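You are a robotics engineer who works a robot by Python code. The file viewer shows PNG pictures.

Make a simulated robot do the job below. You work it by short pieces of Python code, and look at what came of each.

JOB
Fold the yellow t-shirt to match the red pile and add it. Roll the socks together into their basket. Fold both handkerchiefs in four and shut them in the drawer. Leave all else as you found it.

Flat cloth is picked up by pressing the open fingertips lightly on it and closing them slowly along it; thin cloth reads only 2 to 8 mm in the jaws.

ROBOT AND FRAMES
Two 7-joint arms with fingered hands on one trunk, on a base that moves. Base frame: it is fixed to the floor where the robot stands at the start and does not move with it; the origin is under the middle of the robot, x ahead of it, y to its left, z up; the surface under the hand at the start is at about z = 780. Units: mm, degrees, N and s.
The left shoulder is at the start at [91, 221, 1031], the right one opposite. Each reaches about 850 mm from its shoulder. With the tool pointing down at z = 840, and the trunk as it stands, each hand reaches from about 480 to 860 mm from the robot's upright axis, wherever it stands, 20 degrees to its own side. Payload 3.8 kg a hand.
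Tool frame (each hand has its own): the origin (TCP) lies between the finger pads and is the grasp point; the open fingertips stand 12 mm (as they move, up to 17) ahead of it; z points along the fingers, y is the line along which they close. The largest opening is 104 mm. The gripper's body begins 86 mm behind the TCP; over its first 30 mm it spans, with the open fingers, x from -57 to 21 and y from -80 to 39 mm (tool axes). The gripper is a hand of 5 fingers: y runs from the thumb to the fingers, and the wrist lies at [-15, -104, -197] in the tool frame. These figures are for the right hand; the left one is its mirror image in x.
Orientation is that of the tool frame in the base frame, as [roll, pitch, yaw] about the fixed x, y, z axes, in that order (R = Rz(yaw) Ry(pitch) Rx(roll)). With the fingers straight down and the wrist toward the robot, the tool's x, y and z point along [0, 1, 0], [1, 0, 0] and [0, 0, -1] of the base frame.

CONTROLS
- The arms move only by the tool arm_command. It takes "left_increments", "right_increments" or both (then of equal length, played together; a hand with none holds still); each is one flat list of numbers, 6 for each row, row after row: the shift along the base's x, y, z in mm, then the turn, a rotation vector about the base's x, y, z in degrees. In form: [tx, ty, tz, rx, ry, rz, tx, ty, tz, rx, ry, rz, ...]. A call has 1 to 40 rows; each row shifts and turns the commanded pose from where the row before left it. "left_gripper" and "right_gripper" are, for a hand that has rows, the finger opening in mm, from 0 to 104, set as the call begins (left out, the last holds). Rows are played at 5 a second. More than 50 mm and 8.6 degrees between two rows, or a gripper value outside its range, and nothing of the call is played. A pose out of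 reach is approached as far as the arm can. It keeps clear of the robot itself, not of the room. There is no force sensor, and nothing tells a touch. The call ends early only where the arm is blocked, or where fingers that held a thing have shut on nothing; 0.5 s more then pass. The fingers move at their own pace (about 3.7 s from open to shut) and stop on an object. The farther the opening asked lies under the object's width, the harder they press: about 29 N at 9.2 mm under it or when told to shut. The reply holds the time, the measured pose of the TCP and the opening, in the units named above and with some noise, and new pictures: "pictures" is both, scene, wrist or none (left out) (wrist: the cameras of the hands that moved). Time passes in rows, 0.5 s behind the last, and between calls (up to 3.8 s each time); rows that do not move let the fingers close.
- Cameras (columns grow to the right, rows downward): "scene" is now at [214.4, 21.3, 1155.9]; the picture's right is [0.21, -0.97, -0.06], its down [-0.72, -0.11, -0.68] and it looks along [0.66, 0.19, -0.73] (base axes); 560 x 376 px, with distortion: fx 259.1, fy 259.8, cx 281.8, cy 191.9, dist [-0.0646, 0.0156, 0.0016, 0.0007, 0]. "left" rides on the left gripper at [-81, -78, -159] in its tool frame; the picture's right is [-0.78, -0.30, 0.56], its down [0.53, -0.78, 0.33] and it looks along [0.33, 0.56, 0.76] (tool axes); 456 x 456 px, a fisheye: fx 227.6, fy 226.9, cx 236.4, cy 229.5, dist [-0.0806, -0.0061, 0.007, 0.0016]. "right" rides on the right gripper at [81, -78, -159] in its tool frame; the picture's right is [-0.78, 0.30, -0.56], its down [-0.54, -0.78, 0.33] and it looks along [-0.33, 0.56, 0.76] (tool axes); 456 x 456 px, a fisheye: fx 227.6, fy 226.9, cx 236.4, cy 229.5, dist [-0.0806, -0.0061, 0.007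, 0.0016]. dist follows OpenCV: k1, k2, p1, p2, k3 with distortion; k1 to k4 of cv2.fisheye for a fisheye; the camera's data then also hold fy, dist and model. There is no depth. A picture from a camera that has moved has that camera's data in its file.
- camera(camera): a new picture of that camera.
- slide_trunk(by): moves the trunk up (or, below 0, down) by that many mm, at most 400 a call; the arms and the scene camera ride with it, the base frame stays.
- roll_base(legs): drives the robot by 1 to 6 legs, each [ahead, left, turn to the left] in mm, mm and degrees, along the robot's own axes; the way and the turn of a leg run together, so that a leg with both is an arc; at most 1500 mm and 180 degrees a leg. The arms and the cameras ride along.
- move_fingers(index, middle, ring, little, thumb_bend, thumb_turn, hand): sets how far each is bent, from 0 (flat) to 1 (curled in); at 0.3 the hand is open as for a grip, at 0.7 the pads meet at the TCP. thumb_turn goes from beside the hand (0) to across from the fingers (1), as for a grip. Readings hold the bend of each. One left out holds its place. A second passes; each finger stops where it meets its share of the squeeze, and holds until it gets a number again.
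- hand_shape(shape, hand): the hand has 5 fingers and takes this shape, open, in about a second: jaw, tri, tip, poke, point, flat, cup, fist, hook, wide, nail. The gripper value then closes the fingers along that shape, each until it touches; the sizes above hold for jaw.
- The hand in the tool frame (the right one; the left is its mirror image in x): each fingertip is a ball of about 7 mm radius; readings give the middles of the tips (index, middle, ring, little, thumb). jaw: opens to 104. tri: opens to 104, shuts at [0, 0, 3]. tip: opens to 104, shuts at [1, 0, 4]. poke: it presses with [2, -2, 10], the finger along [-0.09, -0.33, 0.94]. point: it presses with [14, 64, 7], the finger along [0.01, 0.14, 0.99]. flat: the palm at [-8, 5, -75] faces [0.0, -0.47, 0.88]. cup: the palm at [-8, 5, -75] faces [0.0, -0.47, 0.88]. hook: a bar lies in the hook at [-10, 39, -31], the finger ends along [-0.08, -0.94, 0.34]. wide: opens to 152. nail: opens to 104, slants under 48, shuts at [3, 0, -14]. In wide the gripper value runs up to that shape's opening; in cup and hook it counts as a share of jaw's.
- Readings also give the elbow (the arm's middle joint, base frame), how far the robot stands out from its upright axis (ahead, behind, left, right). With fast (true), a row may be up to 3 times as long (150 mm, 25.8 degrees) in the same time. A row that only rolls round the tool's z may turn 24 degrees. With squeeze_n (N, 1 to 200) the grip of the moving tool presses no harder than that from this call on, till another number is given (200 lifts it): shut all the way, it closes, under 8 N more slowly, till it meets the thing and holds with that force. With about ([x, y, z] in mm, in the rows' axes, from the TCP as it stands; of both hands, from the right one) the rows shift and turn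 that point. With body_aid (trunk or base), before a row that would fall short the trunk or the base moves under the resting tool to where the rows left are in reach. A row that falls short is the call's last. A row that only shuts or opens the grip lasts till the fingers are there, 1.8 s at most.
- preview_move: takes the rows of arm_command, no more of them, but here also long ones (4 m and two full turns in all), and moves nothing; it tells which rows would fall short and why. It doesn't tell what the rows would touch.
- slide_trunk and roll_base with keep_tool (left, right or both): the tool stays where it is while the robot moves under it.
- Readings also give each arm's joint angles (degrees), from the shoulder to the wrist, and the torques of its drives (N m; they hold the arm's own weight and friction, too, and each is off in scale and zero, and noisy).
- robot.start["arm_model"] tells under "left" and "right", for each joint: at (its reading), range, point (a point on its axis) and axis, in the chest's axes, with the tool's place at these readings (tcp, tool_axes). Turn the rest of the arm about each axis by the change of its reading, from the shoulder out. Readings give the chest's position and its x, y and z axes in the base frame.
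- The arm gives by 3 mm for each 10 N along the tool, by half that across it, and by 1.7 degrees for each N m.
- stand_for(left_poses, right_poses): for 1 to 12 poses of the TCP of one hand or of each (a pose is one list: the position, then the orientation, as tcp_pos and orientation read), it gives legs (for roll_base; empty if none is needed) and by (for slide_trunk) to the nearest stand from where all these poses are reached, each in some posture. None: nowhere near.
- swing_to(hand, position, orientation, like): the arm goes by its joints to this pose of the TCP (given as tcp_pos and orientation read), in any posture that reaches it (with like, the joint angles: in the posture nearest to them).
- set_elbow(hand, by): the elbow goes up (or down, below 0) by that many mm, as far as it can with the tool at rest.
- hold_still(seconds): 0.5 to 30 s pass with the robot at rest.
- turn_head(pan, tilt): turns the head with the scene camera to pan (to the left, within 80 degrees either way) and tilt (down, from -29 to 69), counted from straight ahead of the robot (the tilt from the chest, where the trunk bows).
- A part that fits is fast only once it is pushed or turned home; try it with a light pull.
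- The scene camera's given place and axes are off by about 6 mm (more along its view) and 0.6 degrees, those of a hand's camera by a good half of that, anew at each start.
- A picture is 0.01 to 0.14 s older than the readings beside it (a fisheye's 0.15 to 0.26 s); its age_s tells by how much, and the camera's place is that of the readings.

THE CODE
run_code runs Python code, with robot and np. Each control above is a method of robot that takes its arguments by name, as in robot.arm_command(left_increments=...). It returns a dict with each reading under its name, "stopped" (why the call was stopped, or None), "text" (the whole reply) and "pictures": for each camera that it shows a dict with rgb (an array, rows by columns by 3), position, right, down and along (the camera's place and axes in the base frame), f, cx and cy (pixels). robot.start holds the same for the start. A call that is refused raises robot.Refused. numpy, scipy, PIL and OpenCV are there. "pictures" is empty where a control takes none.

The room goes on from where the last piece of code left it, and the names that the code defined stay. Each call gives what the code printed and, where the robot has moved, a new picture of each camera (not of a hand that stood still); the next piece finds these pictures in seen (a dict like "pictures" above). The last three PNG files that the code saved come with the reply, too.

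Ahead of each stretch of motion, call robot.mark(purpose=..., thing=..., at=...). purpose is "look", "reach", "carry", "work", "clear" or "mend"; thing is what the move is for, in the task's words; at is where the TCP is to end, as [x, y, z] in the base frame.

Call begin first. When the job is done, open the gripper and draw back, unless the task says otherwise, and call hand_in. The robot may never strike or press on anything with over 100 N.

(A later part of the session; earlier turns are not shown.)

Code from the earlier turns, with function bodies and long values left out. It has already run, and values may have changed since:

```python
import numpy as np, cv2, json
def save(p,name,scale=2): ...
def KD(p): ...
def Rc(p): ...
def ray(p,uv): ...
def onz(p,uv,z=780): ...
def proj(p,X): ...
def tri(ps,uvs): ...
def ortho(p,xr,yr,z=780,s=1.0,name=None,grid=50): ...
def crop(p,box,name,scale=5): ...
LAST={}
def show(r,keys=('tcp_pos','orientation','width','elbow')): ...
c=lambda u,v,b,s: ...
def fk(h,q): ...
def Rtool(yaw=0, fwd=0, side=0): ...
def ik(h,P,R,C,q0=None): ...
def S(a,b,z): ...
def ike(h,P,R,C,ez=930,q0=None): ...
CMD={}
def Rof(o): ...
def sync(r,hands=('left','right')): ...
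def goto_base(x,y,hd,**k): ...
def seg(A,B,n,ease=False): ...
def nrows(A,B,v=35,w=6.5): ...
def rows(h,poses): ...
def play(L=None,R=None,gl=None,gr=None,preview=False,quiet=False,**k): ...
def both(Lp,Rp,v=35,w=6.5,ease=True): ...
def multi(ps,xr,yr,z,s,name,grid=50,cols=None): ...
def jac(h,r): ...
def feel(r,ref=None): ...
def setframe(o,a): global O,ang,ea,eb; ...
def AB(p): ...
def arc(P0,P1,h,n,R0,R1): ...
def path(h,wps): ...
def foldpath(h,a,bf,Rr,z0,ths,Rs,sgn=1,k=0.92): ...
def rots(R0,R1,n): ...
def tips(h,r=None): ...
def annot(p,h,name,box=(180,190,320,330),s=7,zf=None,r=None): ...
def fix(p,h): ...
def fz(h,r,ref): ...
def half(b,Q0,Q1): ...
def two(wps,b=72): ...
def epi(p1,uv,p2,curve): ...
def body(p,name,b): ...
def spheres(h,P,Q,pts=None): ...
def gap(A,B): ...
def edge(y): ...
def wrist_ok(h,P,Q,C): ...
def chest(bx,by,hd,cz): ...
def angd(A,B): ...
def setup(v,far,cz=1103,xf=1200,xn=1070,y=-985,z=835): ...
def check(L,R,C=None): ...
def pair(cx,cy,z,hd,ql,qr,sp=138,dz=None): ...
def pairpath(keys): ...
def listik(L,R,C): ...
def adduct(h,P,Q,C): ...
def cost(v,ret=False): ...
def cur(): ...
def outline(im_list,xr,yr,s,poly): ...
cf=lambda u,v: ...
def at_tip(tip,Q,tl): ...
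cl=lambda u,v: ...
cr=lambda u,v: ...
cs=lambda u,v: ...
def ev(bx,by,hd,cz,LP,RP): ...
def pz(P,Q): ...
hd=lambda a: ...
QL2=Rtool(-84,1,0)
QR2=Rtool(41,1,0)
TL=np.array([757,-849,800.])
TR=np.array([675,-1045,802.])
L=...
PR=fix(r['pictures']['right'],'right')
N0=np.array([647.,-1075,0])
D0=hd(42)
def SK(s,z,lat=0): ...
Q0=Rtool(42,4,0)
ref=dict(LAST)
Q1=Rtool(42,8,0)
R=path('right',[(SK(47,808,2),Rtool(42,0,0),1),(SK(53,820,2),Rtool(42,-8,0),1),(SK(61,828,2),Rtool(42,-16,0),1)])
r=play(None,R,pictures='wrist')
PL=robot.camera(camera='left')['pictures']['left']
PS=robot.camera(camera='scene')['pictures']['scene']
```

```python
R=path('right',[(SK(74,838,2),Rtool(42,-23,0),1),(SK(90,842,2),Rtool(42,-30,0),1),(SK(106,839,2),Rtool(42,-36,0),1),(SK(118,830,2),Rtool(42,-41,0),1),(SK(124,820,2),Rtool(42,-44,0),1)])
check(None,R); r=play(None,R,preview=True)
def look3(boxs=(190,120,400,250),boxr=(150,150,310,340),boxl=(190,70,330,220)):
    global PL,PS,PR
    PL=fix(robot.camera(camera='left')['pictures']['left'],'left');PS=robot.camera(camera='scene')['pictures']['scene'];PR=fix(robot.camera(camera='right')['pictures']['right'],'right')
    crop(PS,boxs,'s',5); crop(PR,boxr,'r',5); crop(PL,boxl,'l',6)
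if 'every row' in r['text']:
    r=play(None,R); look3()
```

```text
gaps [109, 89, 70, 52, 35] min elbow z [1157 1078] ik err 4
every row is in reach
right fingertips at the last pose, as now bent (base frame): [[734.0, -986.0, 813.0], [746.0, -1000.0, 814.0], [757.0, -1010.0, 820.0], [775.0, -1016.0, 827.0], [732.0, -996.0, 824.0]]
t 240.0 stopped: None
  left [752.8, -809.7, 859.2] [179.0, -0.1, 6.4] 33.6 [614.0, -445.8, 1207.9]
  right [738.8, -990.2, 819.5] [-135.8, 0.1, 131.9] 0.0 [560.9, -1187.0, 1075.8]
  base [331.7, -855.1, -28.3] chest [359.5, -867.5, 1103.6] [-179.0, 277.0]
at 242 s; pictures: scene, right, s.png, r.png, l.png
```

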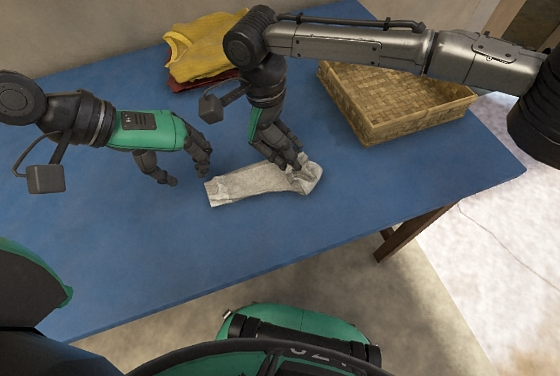

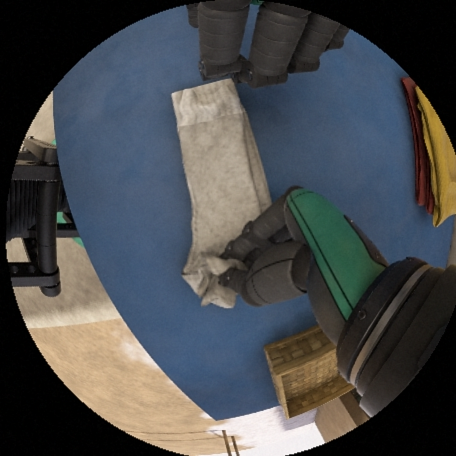

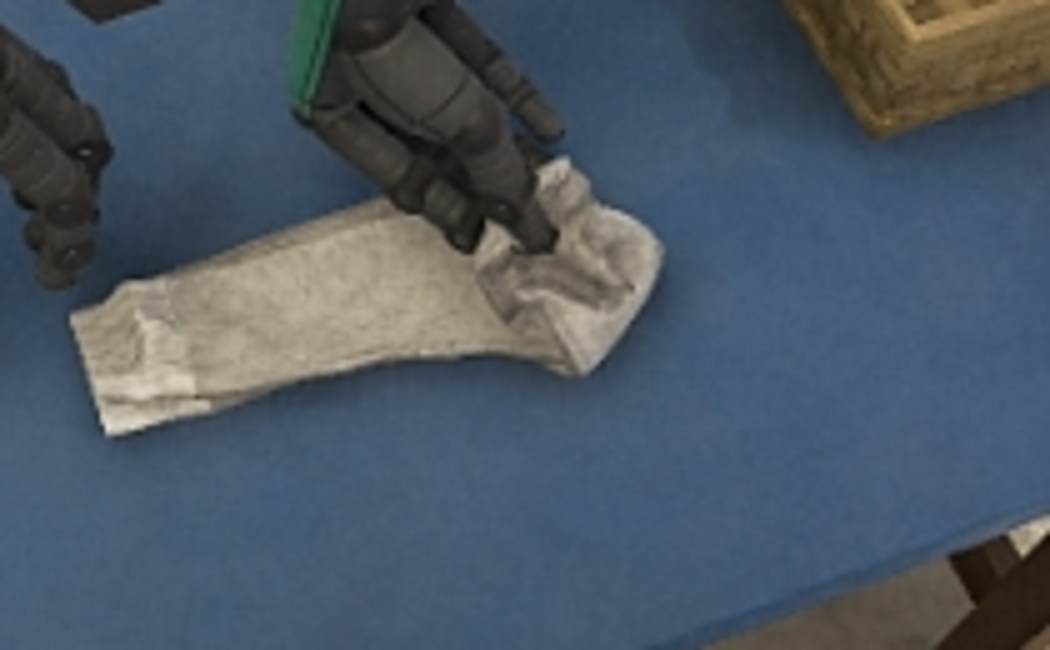

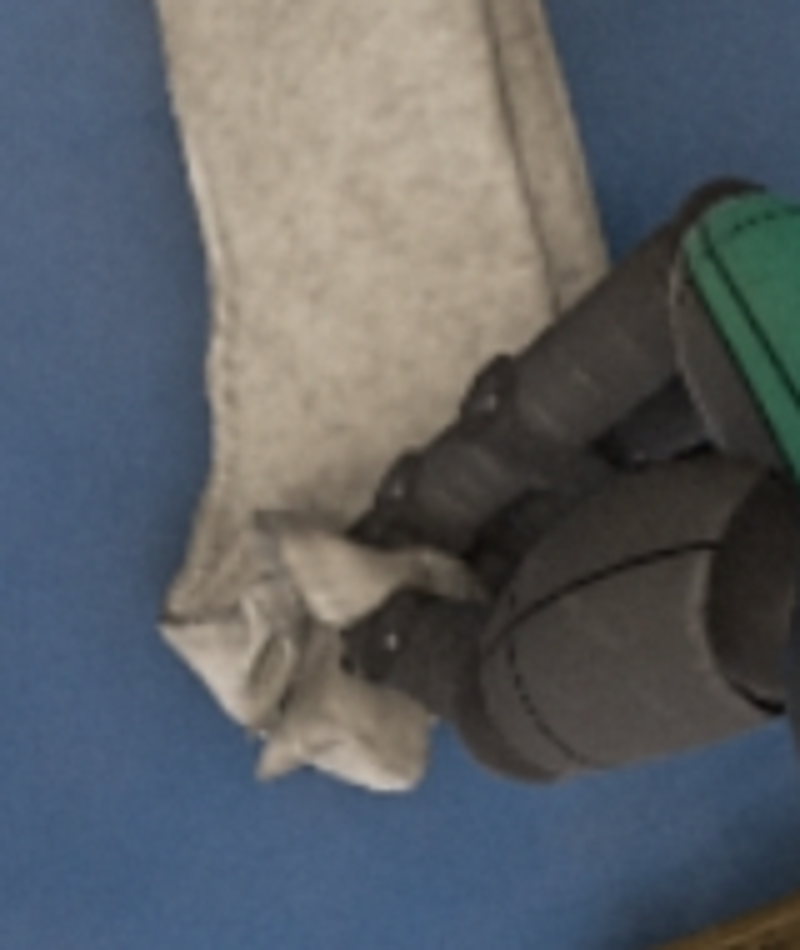

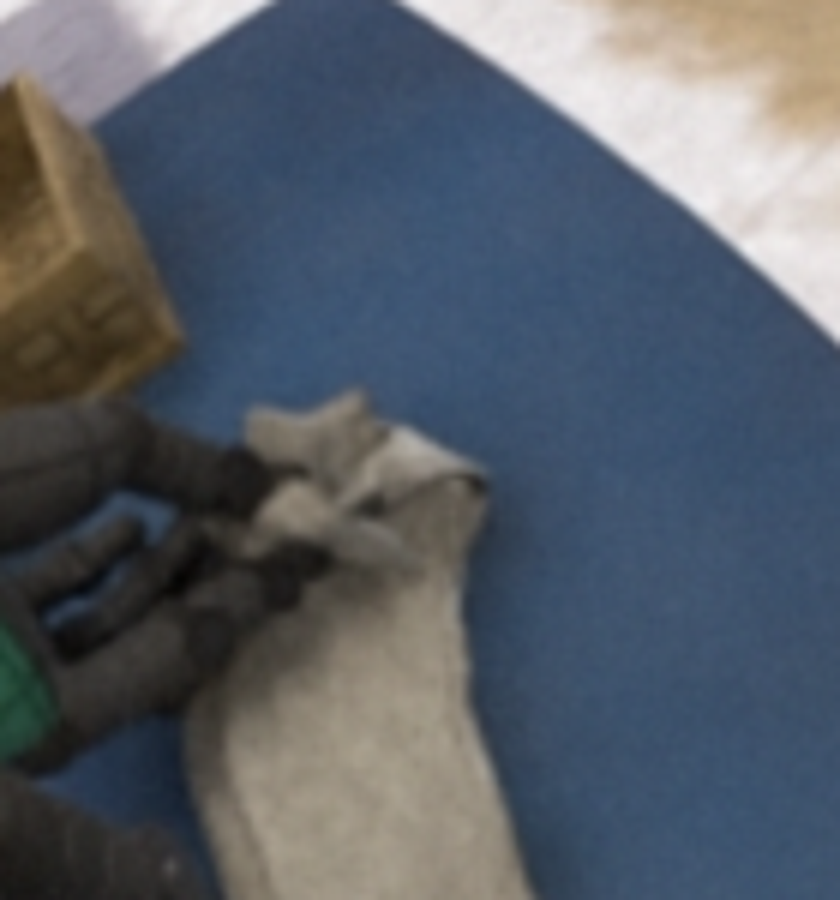

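```python
def thumb_at(tip,Q,w): return np.array(tip,float)-Q@np.array([0,-(w/2+7.5),3.])
th0=tips('right')[4]; print((th0-N0)@D0,th0)
R=[]
for i,f in enumerate([-42,-38,-32,-25,-18,-11,-5,0]):
    w=min(46,max(0,(i+1)*5.6)); Q=Rtool(42,f,0); R.append((thumb_at(SK(119+0.5*i,824-1.6*i,2),Q,w),Q))
R+= [(thumb_at(SK(122,828,2),Rtool(44,4,0),46),Rtool(44,4,0)),(thumb_at(SK(110,845,2),Rtool(46,8,0),46),Rtool(46,8,0))]
L=seg(CMD['left'],(np.array([880,-660,910.]),Rtool(-50,5,0)),10,True)
print([ (round((p+Q@[6,min(46,(i+1)*5.6)/2+7,4])[2])) for i,(p,Q) in enumerate(R)])
check(L,R); r=play(L,R,preview=True)
if 'every row' in r['text']:
    r=play(L,R,gr=46); look3(boxl=(230,60,400,230))
```

```text
116.7669613862064 [ 732.29272849 -995.2216861   824.12256274]
[810, 806, 803, 803, 804, 806, 809, 812, 831, 852]
gaps [48, 71, 100, 127, 158, 188, 212, 235, 250, 273] min elbow z [1210 1034] ik err 1
every row is in reach
left fingertips at the last pose, as now bent (base frame): [[890.0, -682.0, 907.0], [903.0, -671.0, 907.0], [916.0, -661.0, 911.0], [928.0, -652.0, 923.0], [865.0, -642.0, 904.0]]
right fingertips at the last pose, as now bent (base frame): [[748.0, -970.0, 848.0], [760.0, -984.0, 848.0], [768.0, -997.0, 852.0], [780.0, -1008.0, 864.0], [743.0, -984.0, 848.0]]
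t 248.9 stopped: None
  left [879.9, -659.6, 909.7] [175.2, -0.1, 40.1] 33.6 [538.0, -432.0, 1228.0]
  right [748.7, -978.6, 852.0] [171.8, -0.1, 135.8] 46.1 [444.0, -1324.2, 1043.0]
  base [331.7, -855.1, -28.3] chest [358.9, -867.3, 1104.1] [-179.0, 277.0]
at 249 s; pictures: scene, right, left, s.png, r.png, l.png
```

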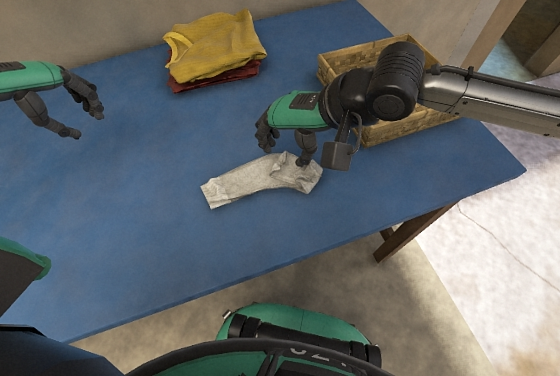

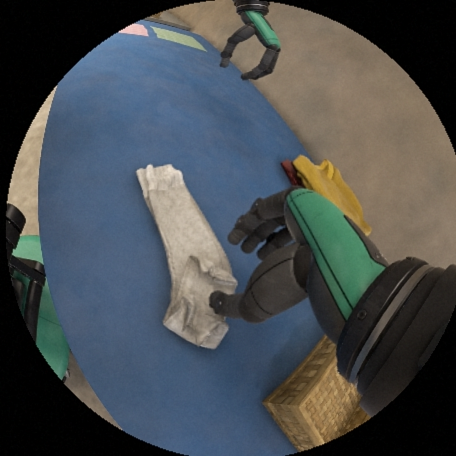

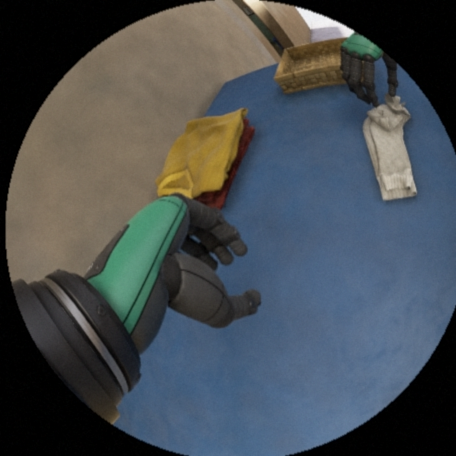

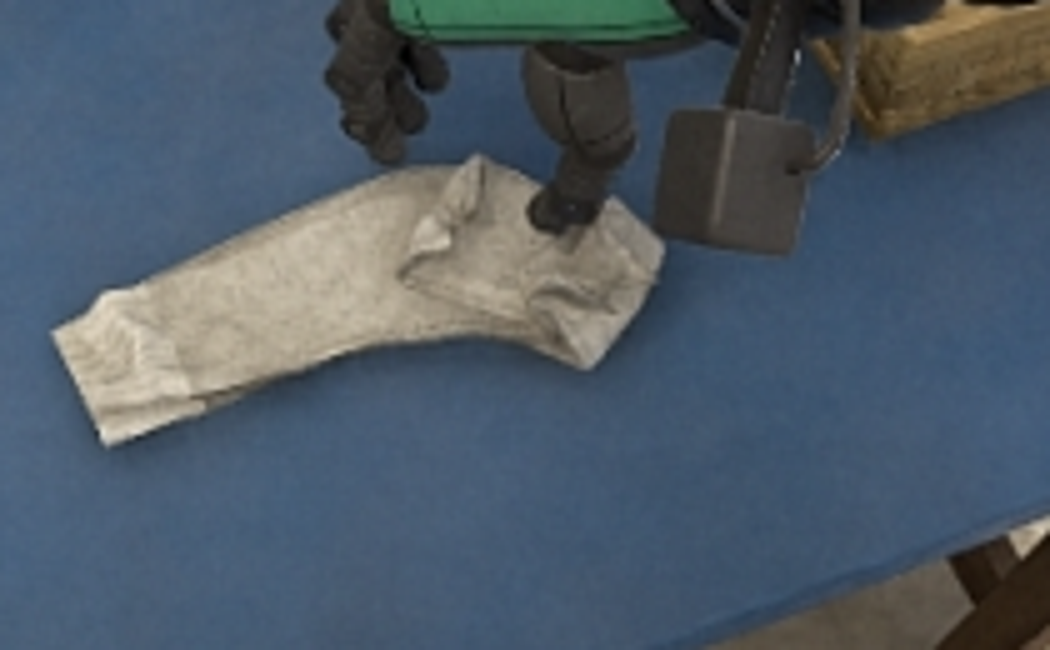

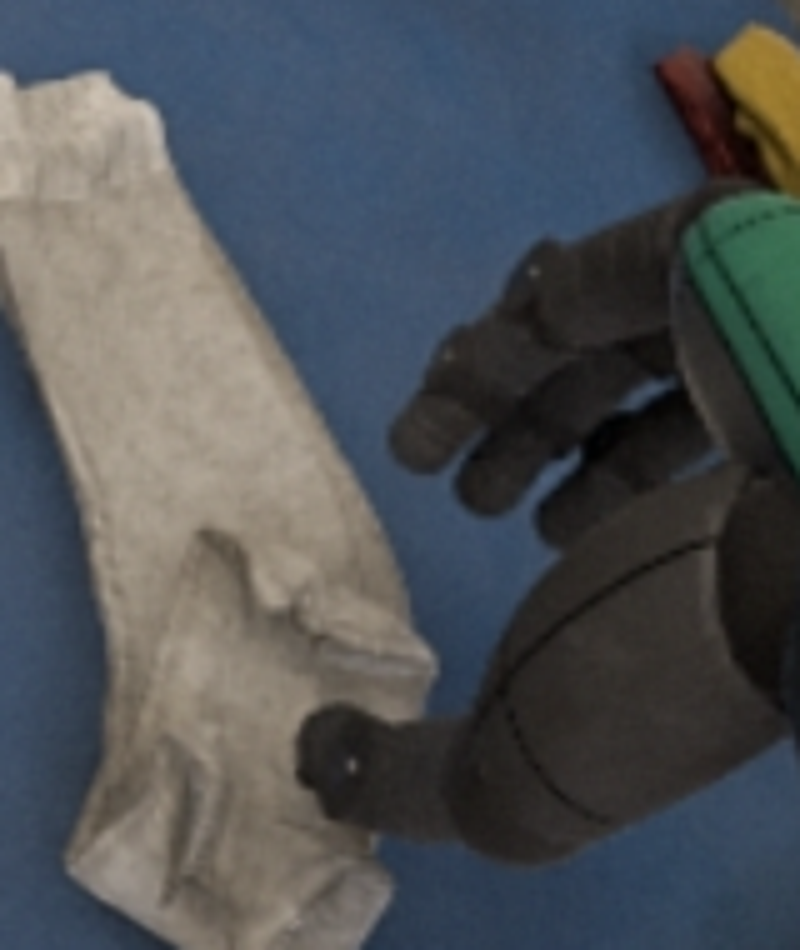

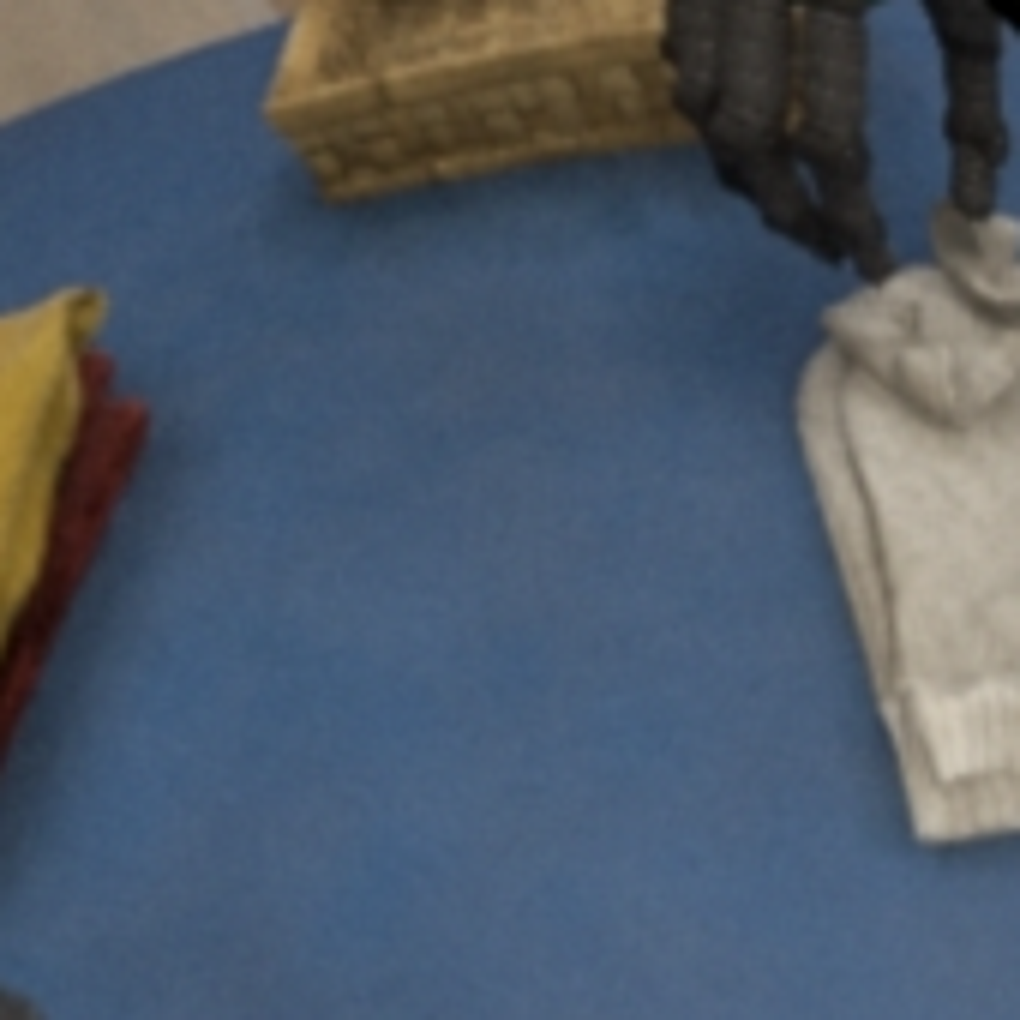

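```python
multi([PR,PS,PL],(640,840),(-1070,-780),795,2.1,'m')
ortho(PR,(660,820),(-1070,-900),z=800,s=5,name='o',grid=20)
a=(150,150);b=(190,120)
for n,u,v in [('rear-left',(70,862),(590,370)),('rear-right',(390,885),(612,197)),('flap L',(208,533),(400,275)),('flap R',(435,665),(480,155))]:
    X,e=tri([PR,PS],[c(*u,a,5),c(*v,b,5)]); print(n,X.round(),e,'s',round((X-N0)@D0),'lat',round((X-N0)@hd(132)))
```

```text
rear-left [  693. -1005.   787.] [3.4, 3.4] s 81 lat 21
rear-right [  719. -1022.   852.] [1.0, 1.0] s 89 lat -8
flap L [ 741. -950.  806.] [1.8, 1.8] s 153 lat 30
flap R [ 773. -992.  820.] [0.7, 0.7] s 149 lat -22
at 249 s; pictures: m.png, o.png
```

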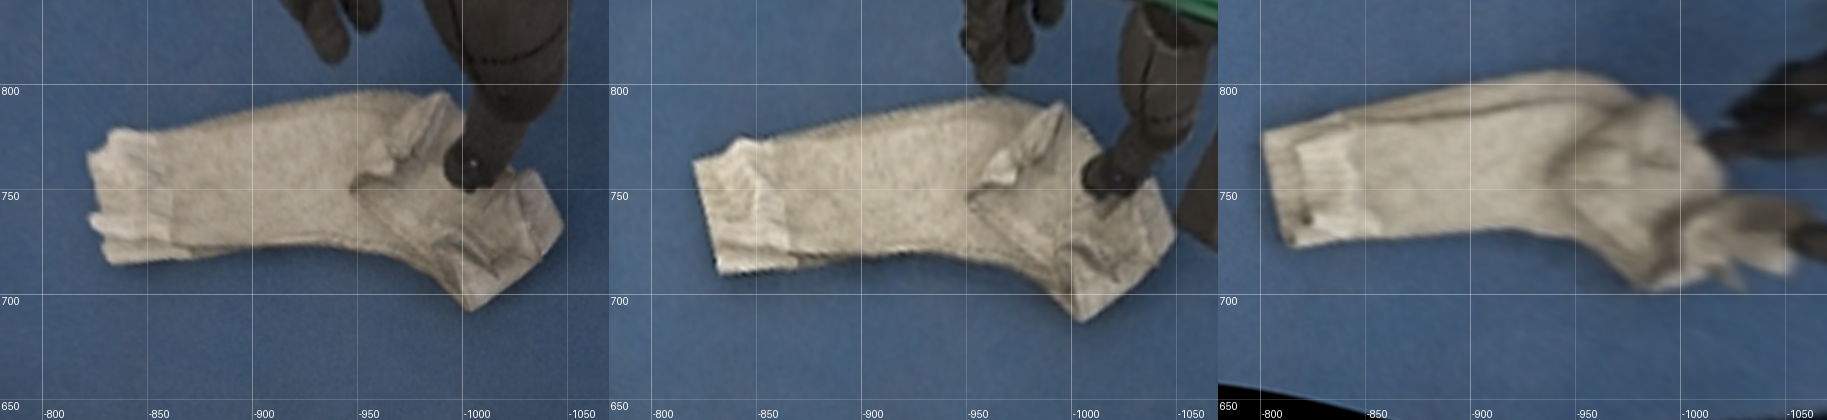

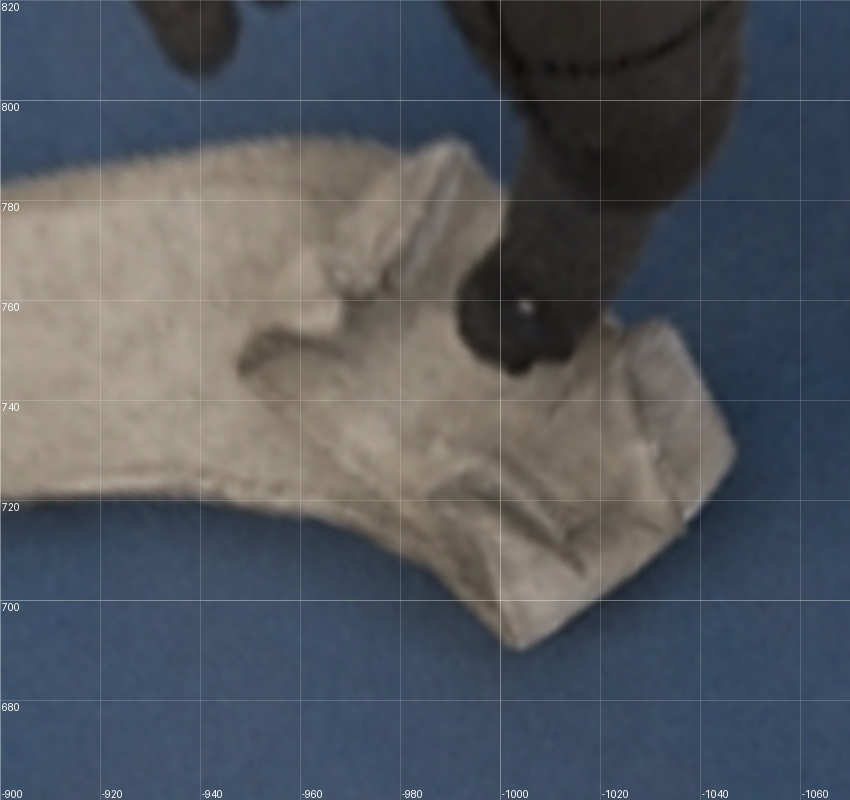

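```python
RP3=[(SK(98,800),Rtool(45,25,0)),([754,-943,822],Rtool(88,-44,0)),([756,-960,805],Rtool(95,28,0)),([748,-870,830],Rtool(98,-44,0)),([870,-1250,815],Rtool(40,10,0))]
ev(331.7,-855.1,-12,1104,[],RP3)
r=robot.roll_base(legs=[[0,0,16]],keep_tool='right'); show(r); sync(r)
PS=r['pictures']['scene']; PR=fix(robot.camera(camera='right')['pictures']['right'],'right'); multi([PR,PS],(640,840),(-1070,-780),795,2.5,'m')
```

```text
--- 331.7 -855.1 -12 1104
r [  719.8281929  -1009.42520058   800.        ] [ 63.  73. -83. 132.  43. -14.  20.] e 0 w 310 ad -68 el [  383. -1370.  1030.]
r [754, -943, 822] [ 94.  12. -91.  93.  80. -94. -19.] e 0 w 146 ad -6 el [  627. -1177.  1055.]
r [756, -960, 805] [ 53.  38. -52.  93. 116. -70. -76.] e 0 w 147 ad -40 el [  488. -1281.   926.]
r [748, -870, 830] [  87.   -0.  -84.   87.   72. -101.  -25.] e 0 w 124 ad 6 el [  635. -1113.  1026.]
r [870, -1250, 815] [ 60.  57. -48.  81. 100. -55. -46.] e 0 w 106 ad -57 el [  445. -1344.   993.]
t 251.8 stopped: None
  left [802.8, -514.0, 909.1] [175.2, -0.1, 56.4] 33.6 [411.0, -392.0, 1228.0]
  right [749.6, -975.1, 851.9] [171.8, -0.2, 136.5] 46.1 [477.9, -1347.0, 1053.2]
  base [335.5, -855.7, -11.8] chest [362.3, -860.0, 1103.1] [-179.0, 278.0]
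at 252 s; pictures: scene, right, left, m.png
```

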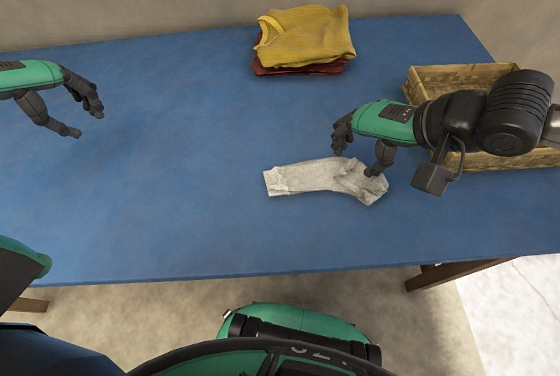

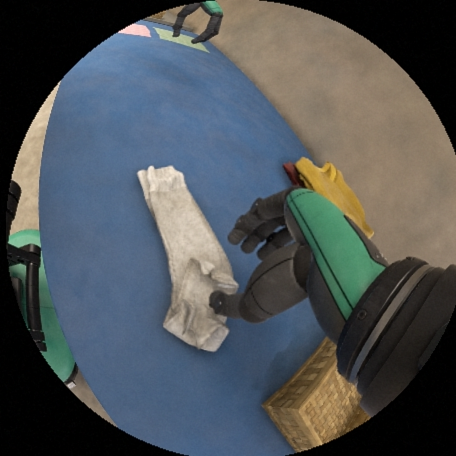

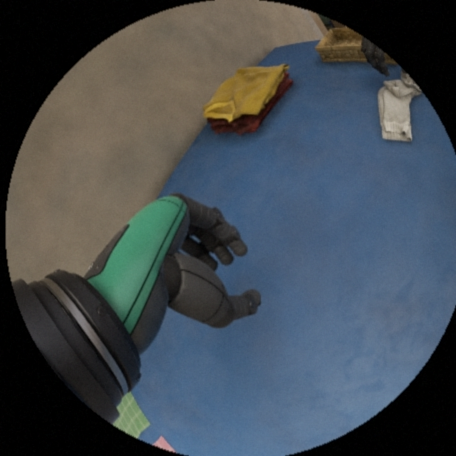

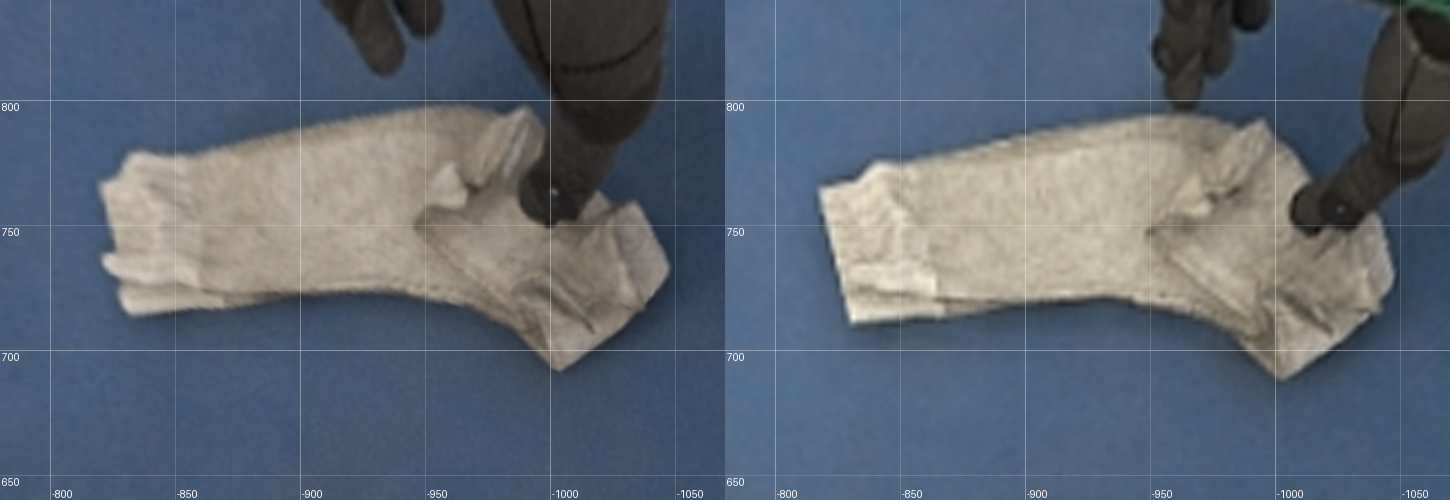

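```python
Qg=Rtool(45,22,0); W=50
R=path('right',[(thumb_at(SK(92,862,0),Rtool(46,14,0),W),Rtool(46,14,0),1),(thumb_at(SK(62,850,-2),Qg,W),Qg,2),(thumb_at(SK(60,812,-2),Qg,W),Qg,2),(thumb_at(SK(66,793,-2),Qg,W),Qg,2)])
r=play(None,R,preview=True)
if 'every row' in r['text']:
    r=play(None,R,gr=W); print(((tips('right')-N0)@D0).round(),tips('right')[:,2].round(1))
    look3(boxs=(250,120,430,240),boxr=(150,170,310,340),boxl=(360,50,440,150))
```

```text
every row is in reach
right fingertips at the last pose, as now bent (base frame): [[734.0, -987.0, 816.0], [746.0, -999.0, 816.0], [758.0, -1011.0, 820.0], [767.0, -1023.0, 832.0], [698.0, -1031.0, 794.0]]
t 253.6 stopped: None
  left [802.9, -514.1, 909.2] [175.2, -0.1, 56.4] 33.6 [411.0, -392.0, 1228.0]
  right [717.7, -1011.4, 808.2] [158.2, 0.1, 135.1] 49.0 [389.0, -1371.1, 1041.9]
  base [335.5, -855.7, -11.9] chest [362.3, -860.0, 1103.1] [-179.0, 278.0]
[126. 126. 126. 125.  66.] [816.1 816.4 820.3 831.9 792.4]
at 254 s; pictures: scene, right, s.png, r.png, l.png
```

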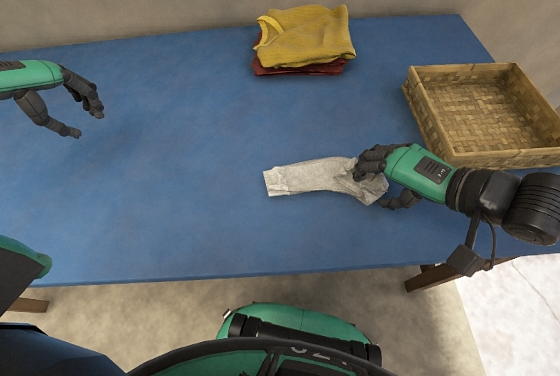

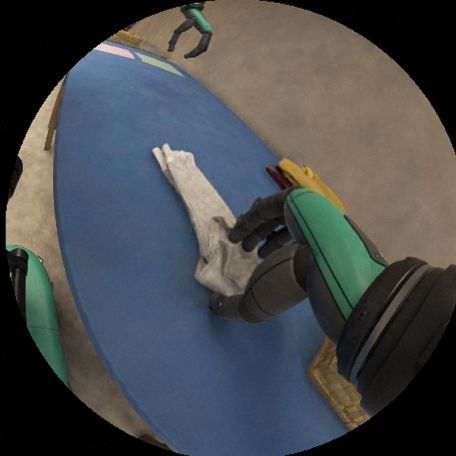

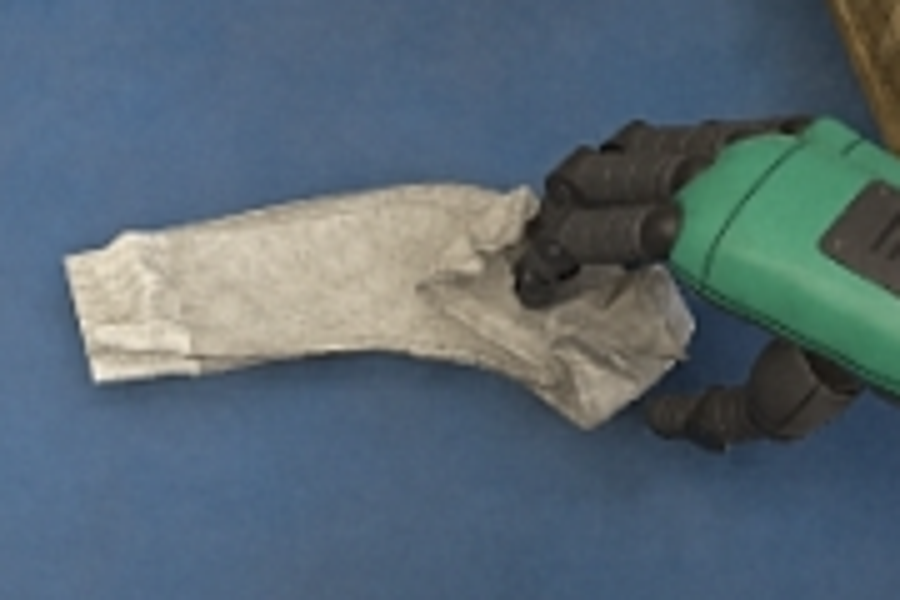

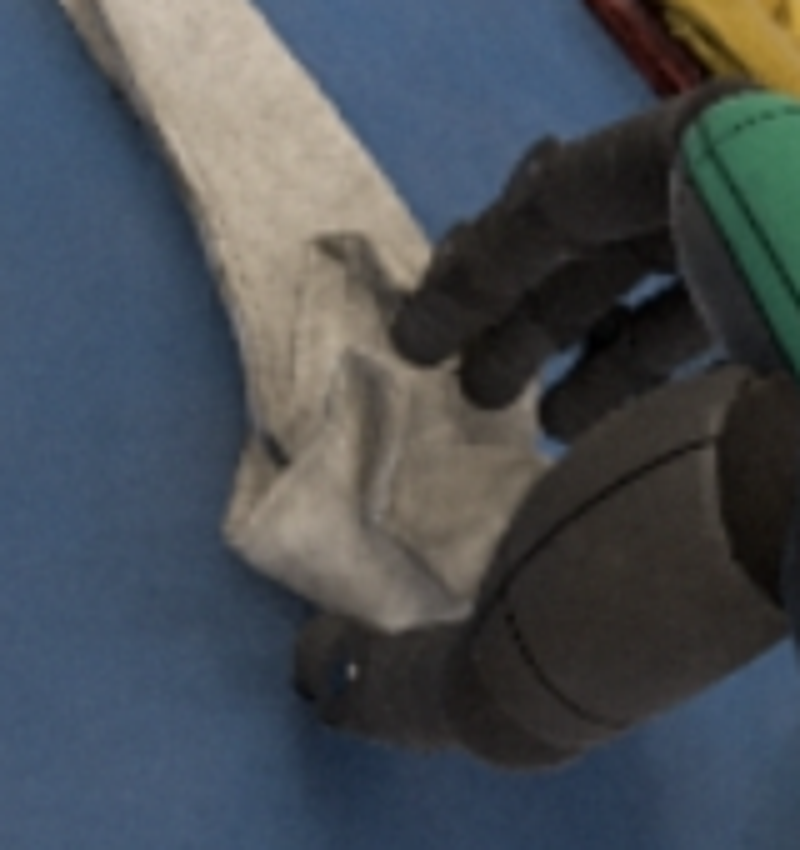

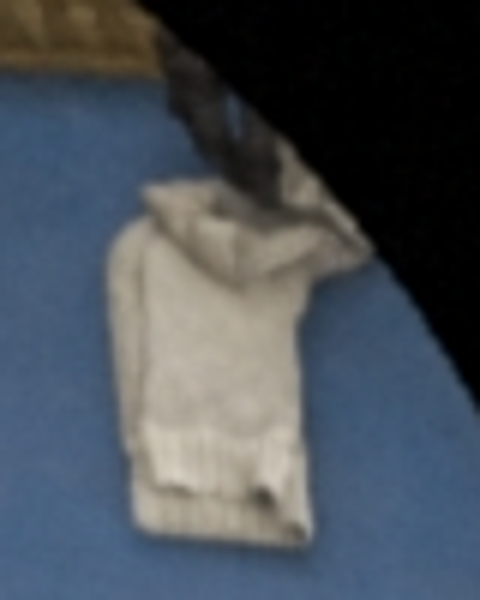

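```python
ref=dict(LAST); R=[]
for i in range(10):
    w=max(0,49-5.6*(i+1)); Q=Rtool(45,22+min(i,6),0); R.append((thumb_at(SK(66+3.6*min(i+1,9),792.3+max(0,i-4)*0.8,-2),Q,w),Q))
R.append(R[-1])
r=play(None,R,gr=0,quiet=True); feel(r,ref); P0=CMD['right'][0].copy(); print(((tips('right')-N0)@D0).round(),tips('right')[:,2].round(1))
R=path('right',[(P0+2*hd(45)+[0,0,9],Rtool(46,20,0),1),(P0+6*hd(46)+[0,0,18],Rtool(48,12,0),1),(P0+12*hd(48)+[0,0,26],Rtool(51,4.5,0),1),(P0+20*hd(51)+[0,0,32],Rtool(55,-2.5,0),1)])
r=play(None,R); look3(boxs=(250,120,430,240),boxr=(150,170,310,340),boxl=(360,50,440,150))
```

```text
left cmd [ 802.8 -514.   909.1] err [ 0.3 -0.1 -0.1] w 33.6 tipz [  3.8   3.9   0.3 -12.7   3. ] tau [1.61, 6.52, 6.55, -2.15, 0.23, 0.41, 0.05] F~[ 1.3 -0.2 -1.2]
right cmd [  725.2 -1007.    802.5] err [ 0.5 -0.6  0.1] w 0.0 tipz [  4.    4.    0.5 -11.8   4.8] tau [6.37, 4.93, 5.04, 3.53, -0.12, 1.0, -0.13] F~[ 3.5  2.5 -1.9]
[107. 106. 106. 101.  96.] [800.2 799.1 802.7 813.6 793.3]
t 257.6 stopped: None
  left [803.2, -513.9, 908.8] [175.3, -0.1, 56.4] 33.6 [411.0, -392.0, 1228.0]
  right [737.6, -991.5, 834.8] [-177.4, -0.1, 145.2] 0.0 [495.1, -1338.9, 1057.0]
  base [335.5, -855.6, -11.9] chest [362.5, -859.7, 1103.4] [-179.0, 278.0]
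at 259 s; pictures: scene, right, s.png, r.png, l.png
```

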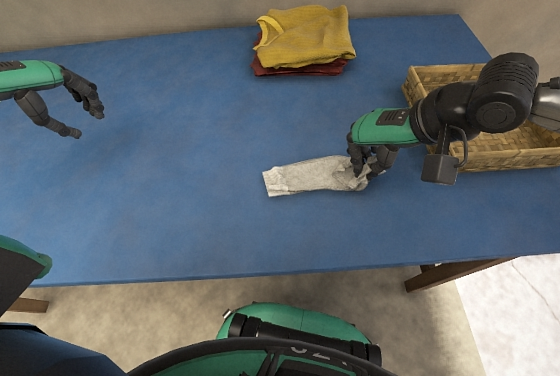

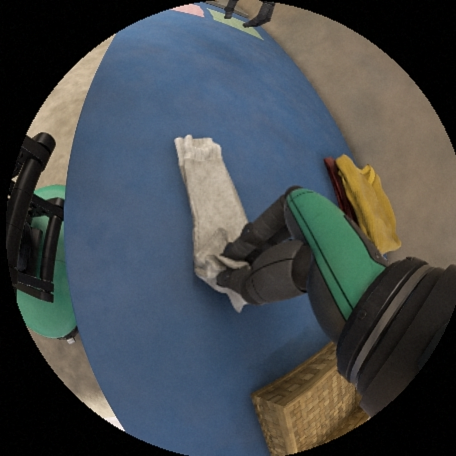

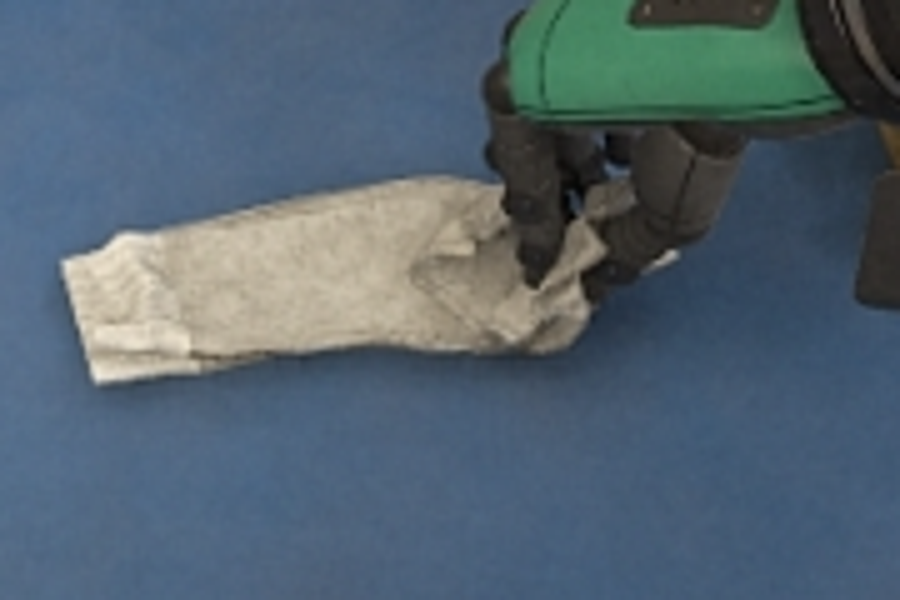

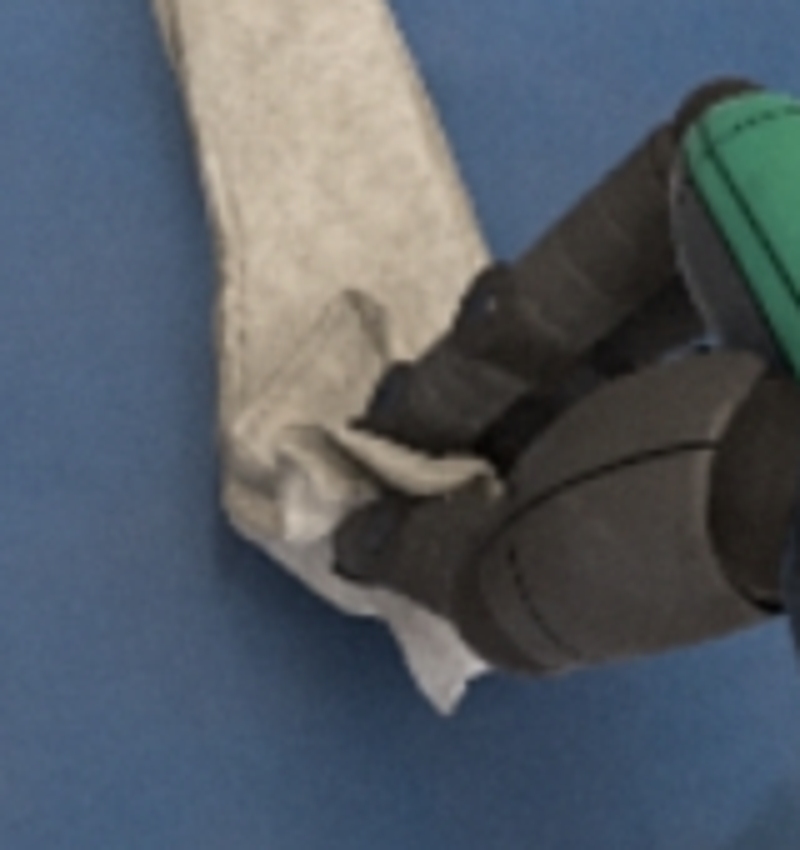

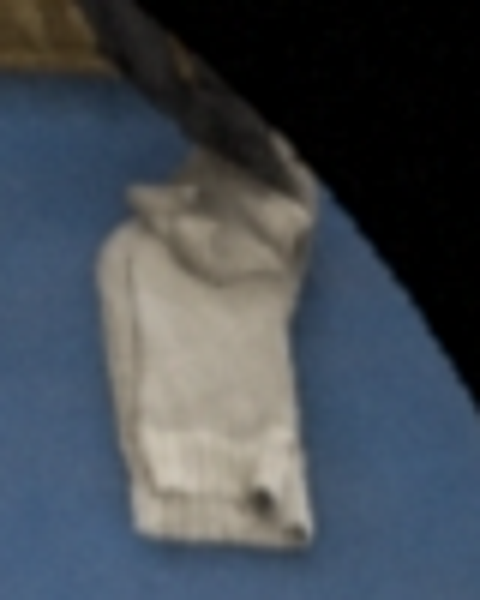

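```python
from scipy.interpolate import CubicSpline
def spl(h,pts,y0,y1,f0,f1,n):
    P=np.array([CMD[h][0]]+[np.array(p,float) for p in pts]); d=np.r_[0,np.cumsum(np.linalg.norm(np.diff(P,axis=0),axis=1))]; cs_=CubicSpline(d/d[-1],P,bc_type='natural')
    return [(cs_(t),Rtool(y0+(y1-y0)*t,f0+(f1-f0)*t,0)) for t in np.arange(1,n+1)/n]
R=spl('right',[(747,-974,843),(753,-955,845),(754,-938,839),(753,-928,825)],55,90,-2.5,-44,8)
r=play(None,R,preview=True)
if 'every row' in r['text']:
    r=play(None,R); look3(boxs=(230,110,410,230),boxr=(150,150,310,340),boxl=(360,50,440,150))
```

```text
every row is in reach
right fingertips at the last pose, as now bent (base frame): [[746.0, -928.0, 820.0], [763.0, -931.0, 822.0], [781.0, -928.0, 825.0], [796.0, -919.0, 833.0], [752.0, -938.0, 829.0]]
t 266.1 stopped: None
  left [803.0, -513.8, 909.0] [175.2, -0.1, 56.4] 33.6 [411.0, -392.0, 1228.0]
  right [753.7, -928.3, 825.6] [-135.7, 0.1, -179.8] 0.0 [637.0, -1164.1, 1090.0]
  base [335.5, -855.7, -11.9] chest [362.4, -859.7, 1103.2] [-179.0, 278.0]
at 268 s; pictures: scene, right, s.png, r.png, l.png
```

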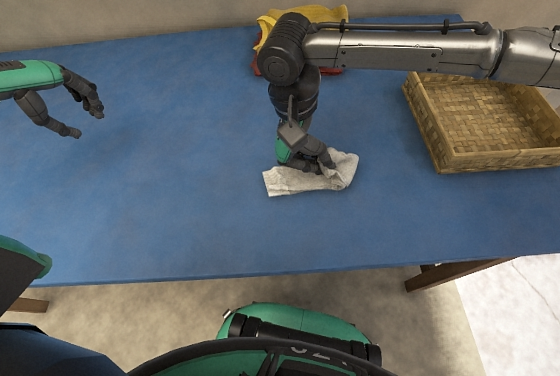

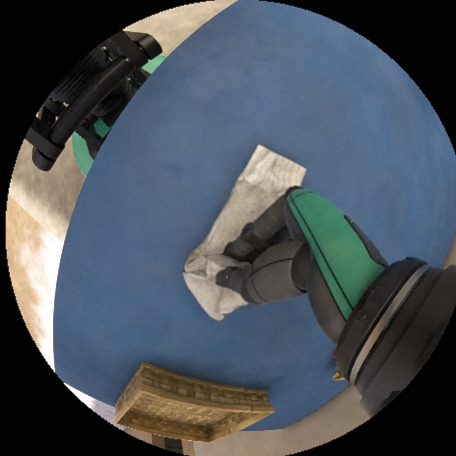

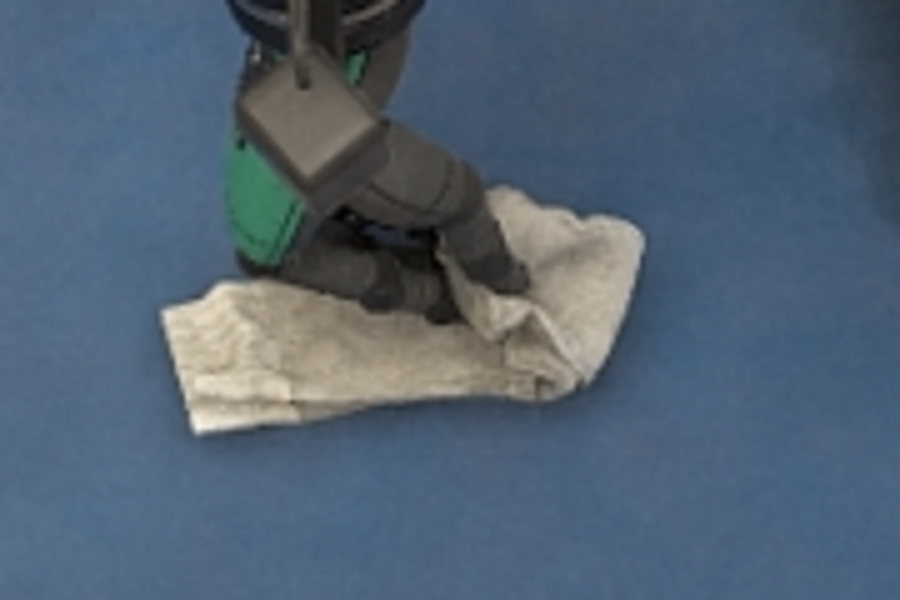

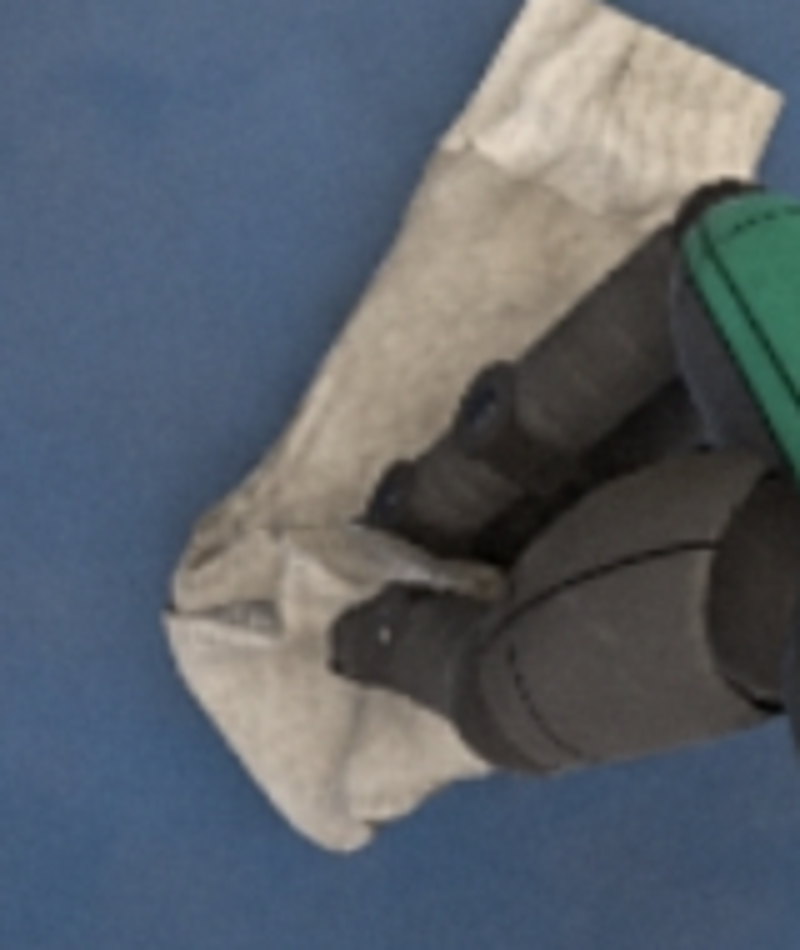

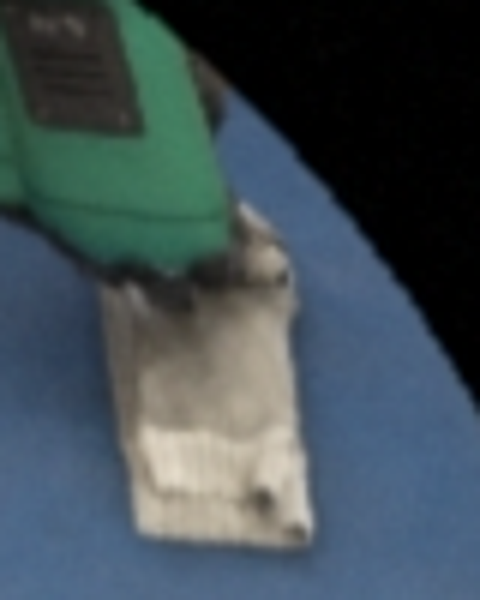

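```python
th0=tips('right')[4].copy(); print(th0)
R=[]
for i,f in enumerate([-43,-39,-33,-26,-19,-12,-6,0]):
    w=min(46,max(0,(i+1)*5.6)); Q=Rtool(90,f,0); R.append((thumb_at(th0+[0,1.5*(i+1),-1.3*(i+1)],Q,w),Q))
R+= [(thumb_at(th0+[0,12,5],Rtool(88,5,0),46),Rtool(88,5,0)),(thumb_at(th0+[0,-2,24],Rtool(85,10,0),46),Rtool(85,10,0))]
print([ (round((p+Q@[6,min(46,(i+1)*5.6)/2+7,4])[2])) for i,(p,Q) in enumerate(R)])
r=play(None,R,preview=True)
if 'every row' in r['text']:
    r=play(None,R,gr=46); look3(boxs=(230,110,410,230),boxr=(130,170,290,360),boxl=(360,50,440,150))
    multi([PR,PS],(680,840),(-1020,-800),805,3.5,'l',grid=20)
```

```text
[ 751.52680518 -937.97368393  829.57958082]
[814, 810, 808, 807, 808, 811, 814, 818, 839, 863]
every row is in reach
right fingertips at the last pose, as now bent (base frame): [[748.0, -906.0, 858.0], [764.0, -910.0, 857.0], [782.0, -913.0, 862.0], [797.0, -915.0, 874.0], [752.0, -919.0, 856.0]]
t 270.5 stopped: None
  left [803.2, -513.8, 908.8] [175.2, -0.1, 56.4] 33.6 [411.0, -392.0, 1228.0]
  right [754.4, -910.5, 861.7] [170.0, 0.1, 175.0] 45.8 [542.1, -1299.0, 1023.8]
  base [335.5, -855.6, -11.9] chest [362.7, -859.6, 1103.0] [-179.0, 278.0]
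at 270 s; pictures: scene, right, s.png, r.png, l.png
```

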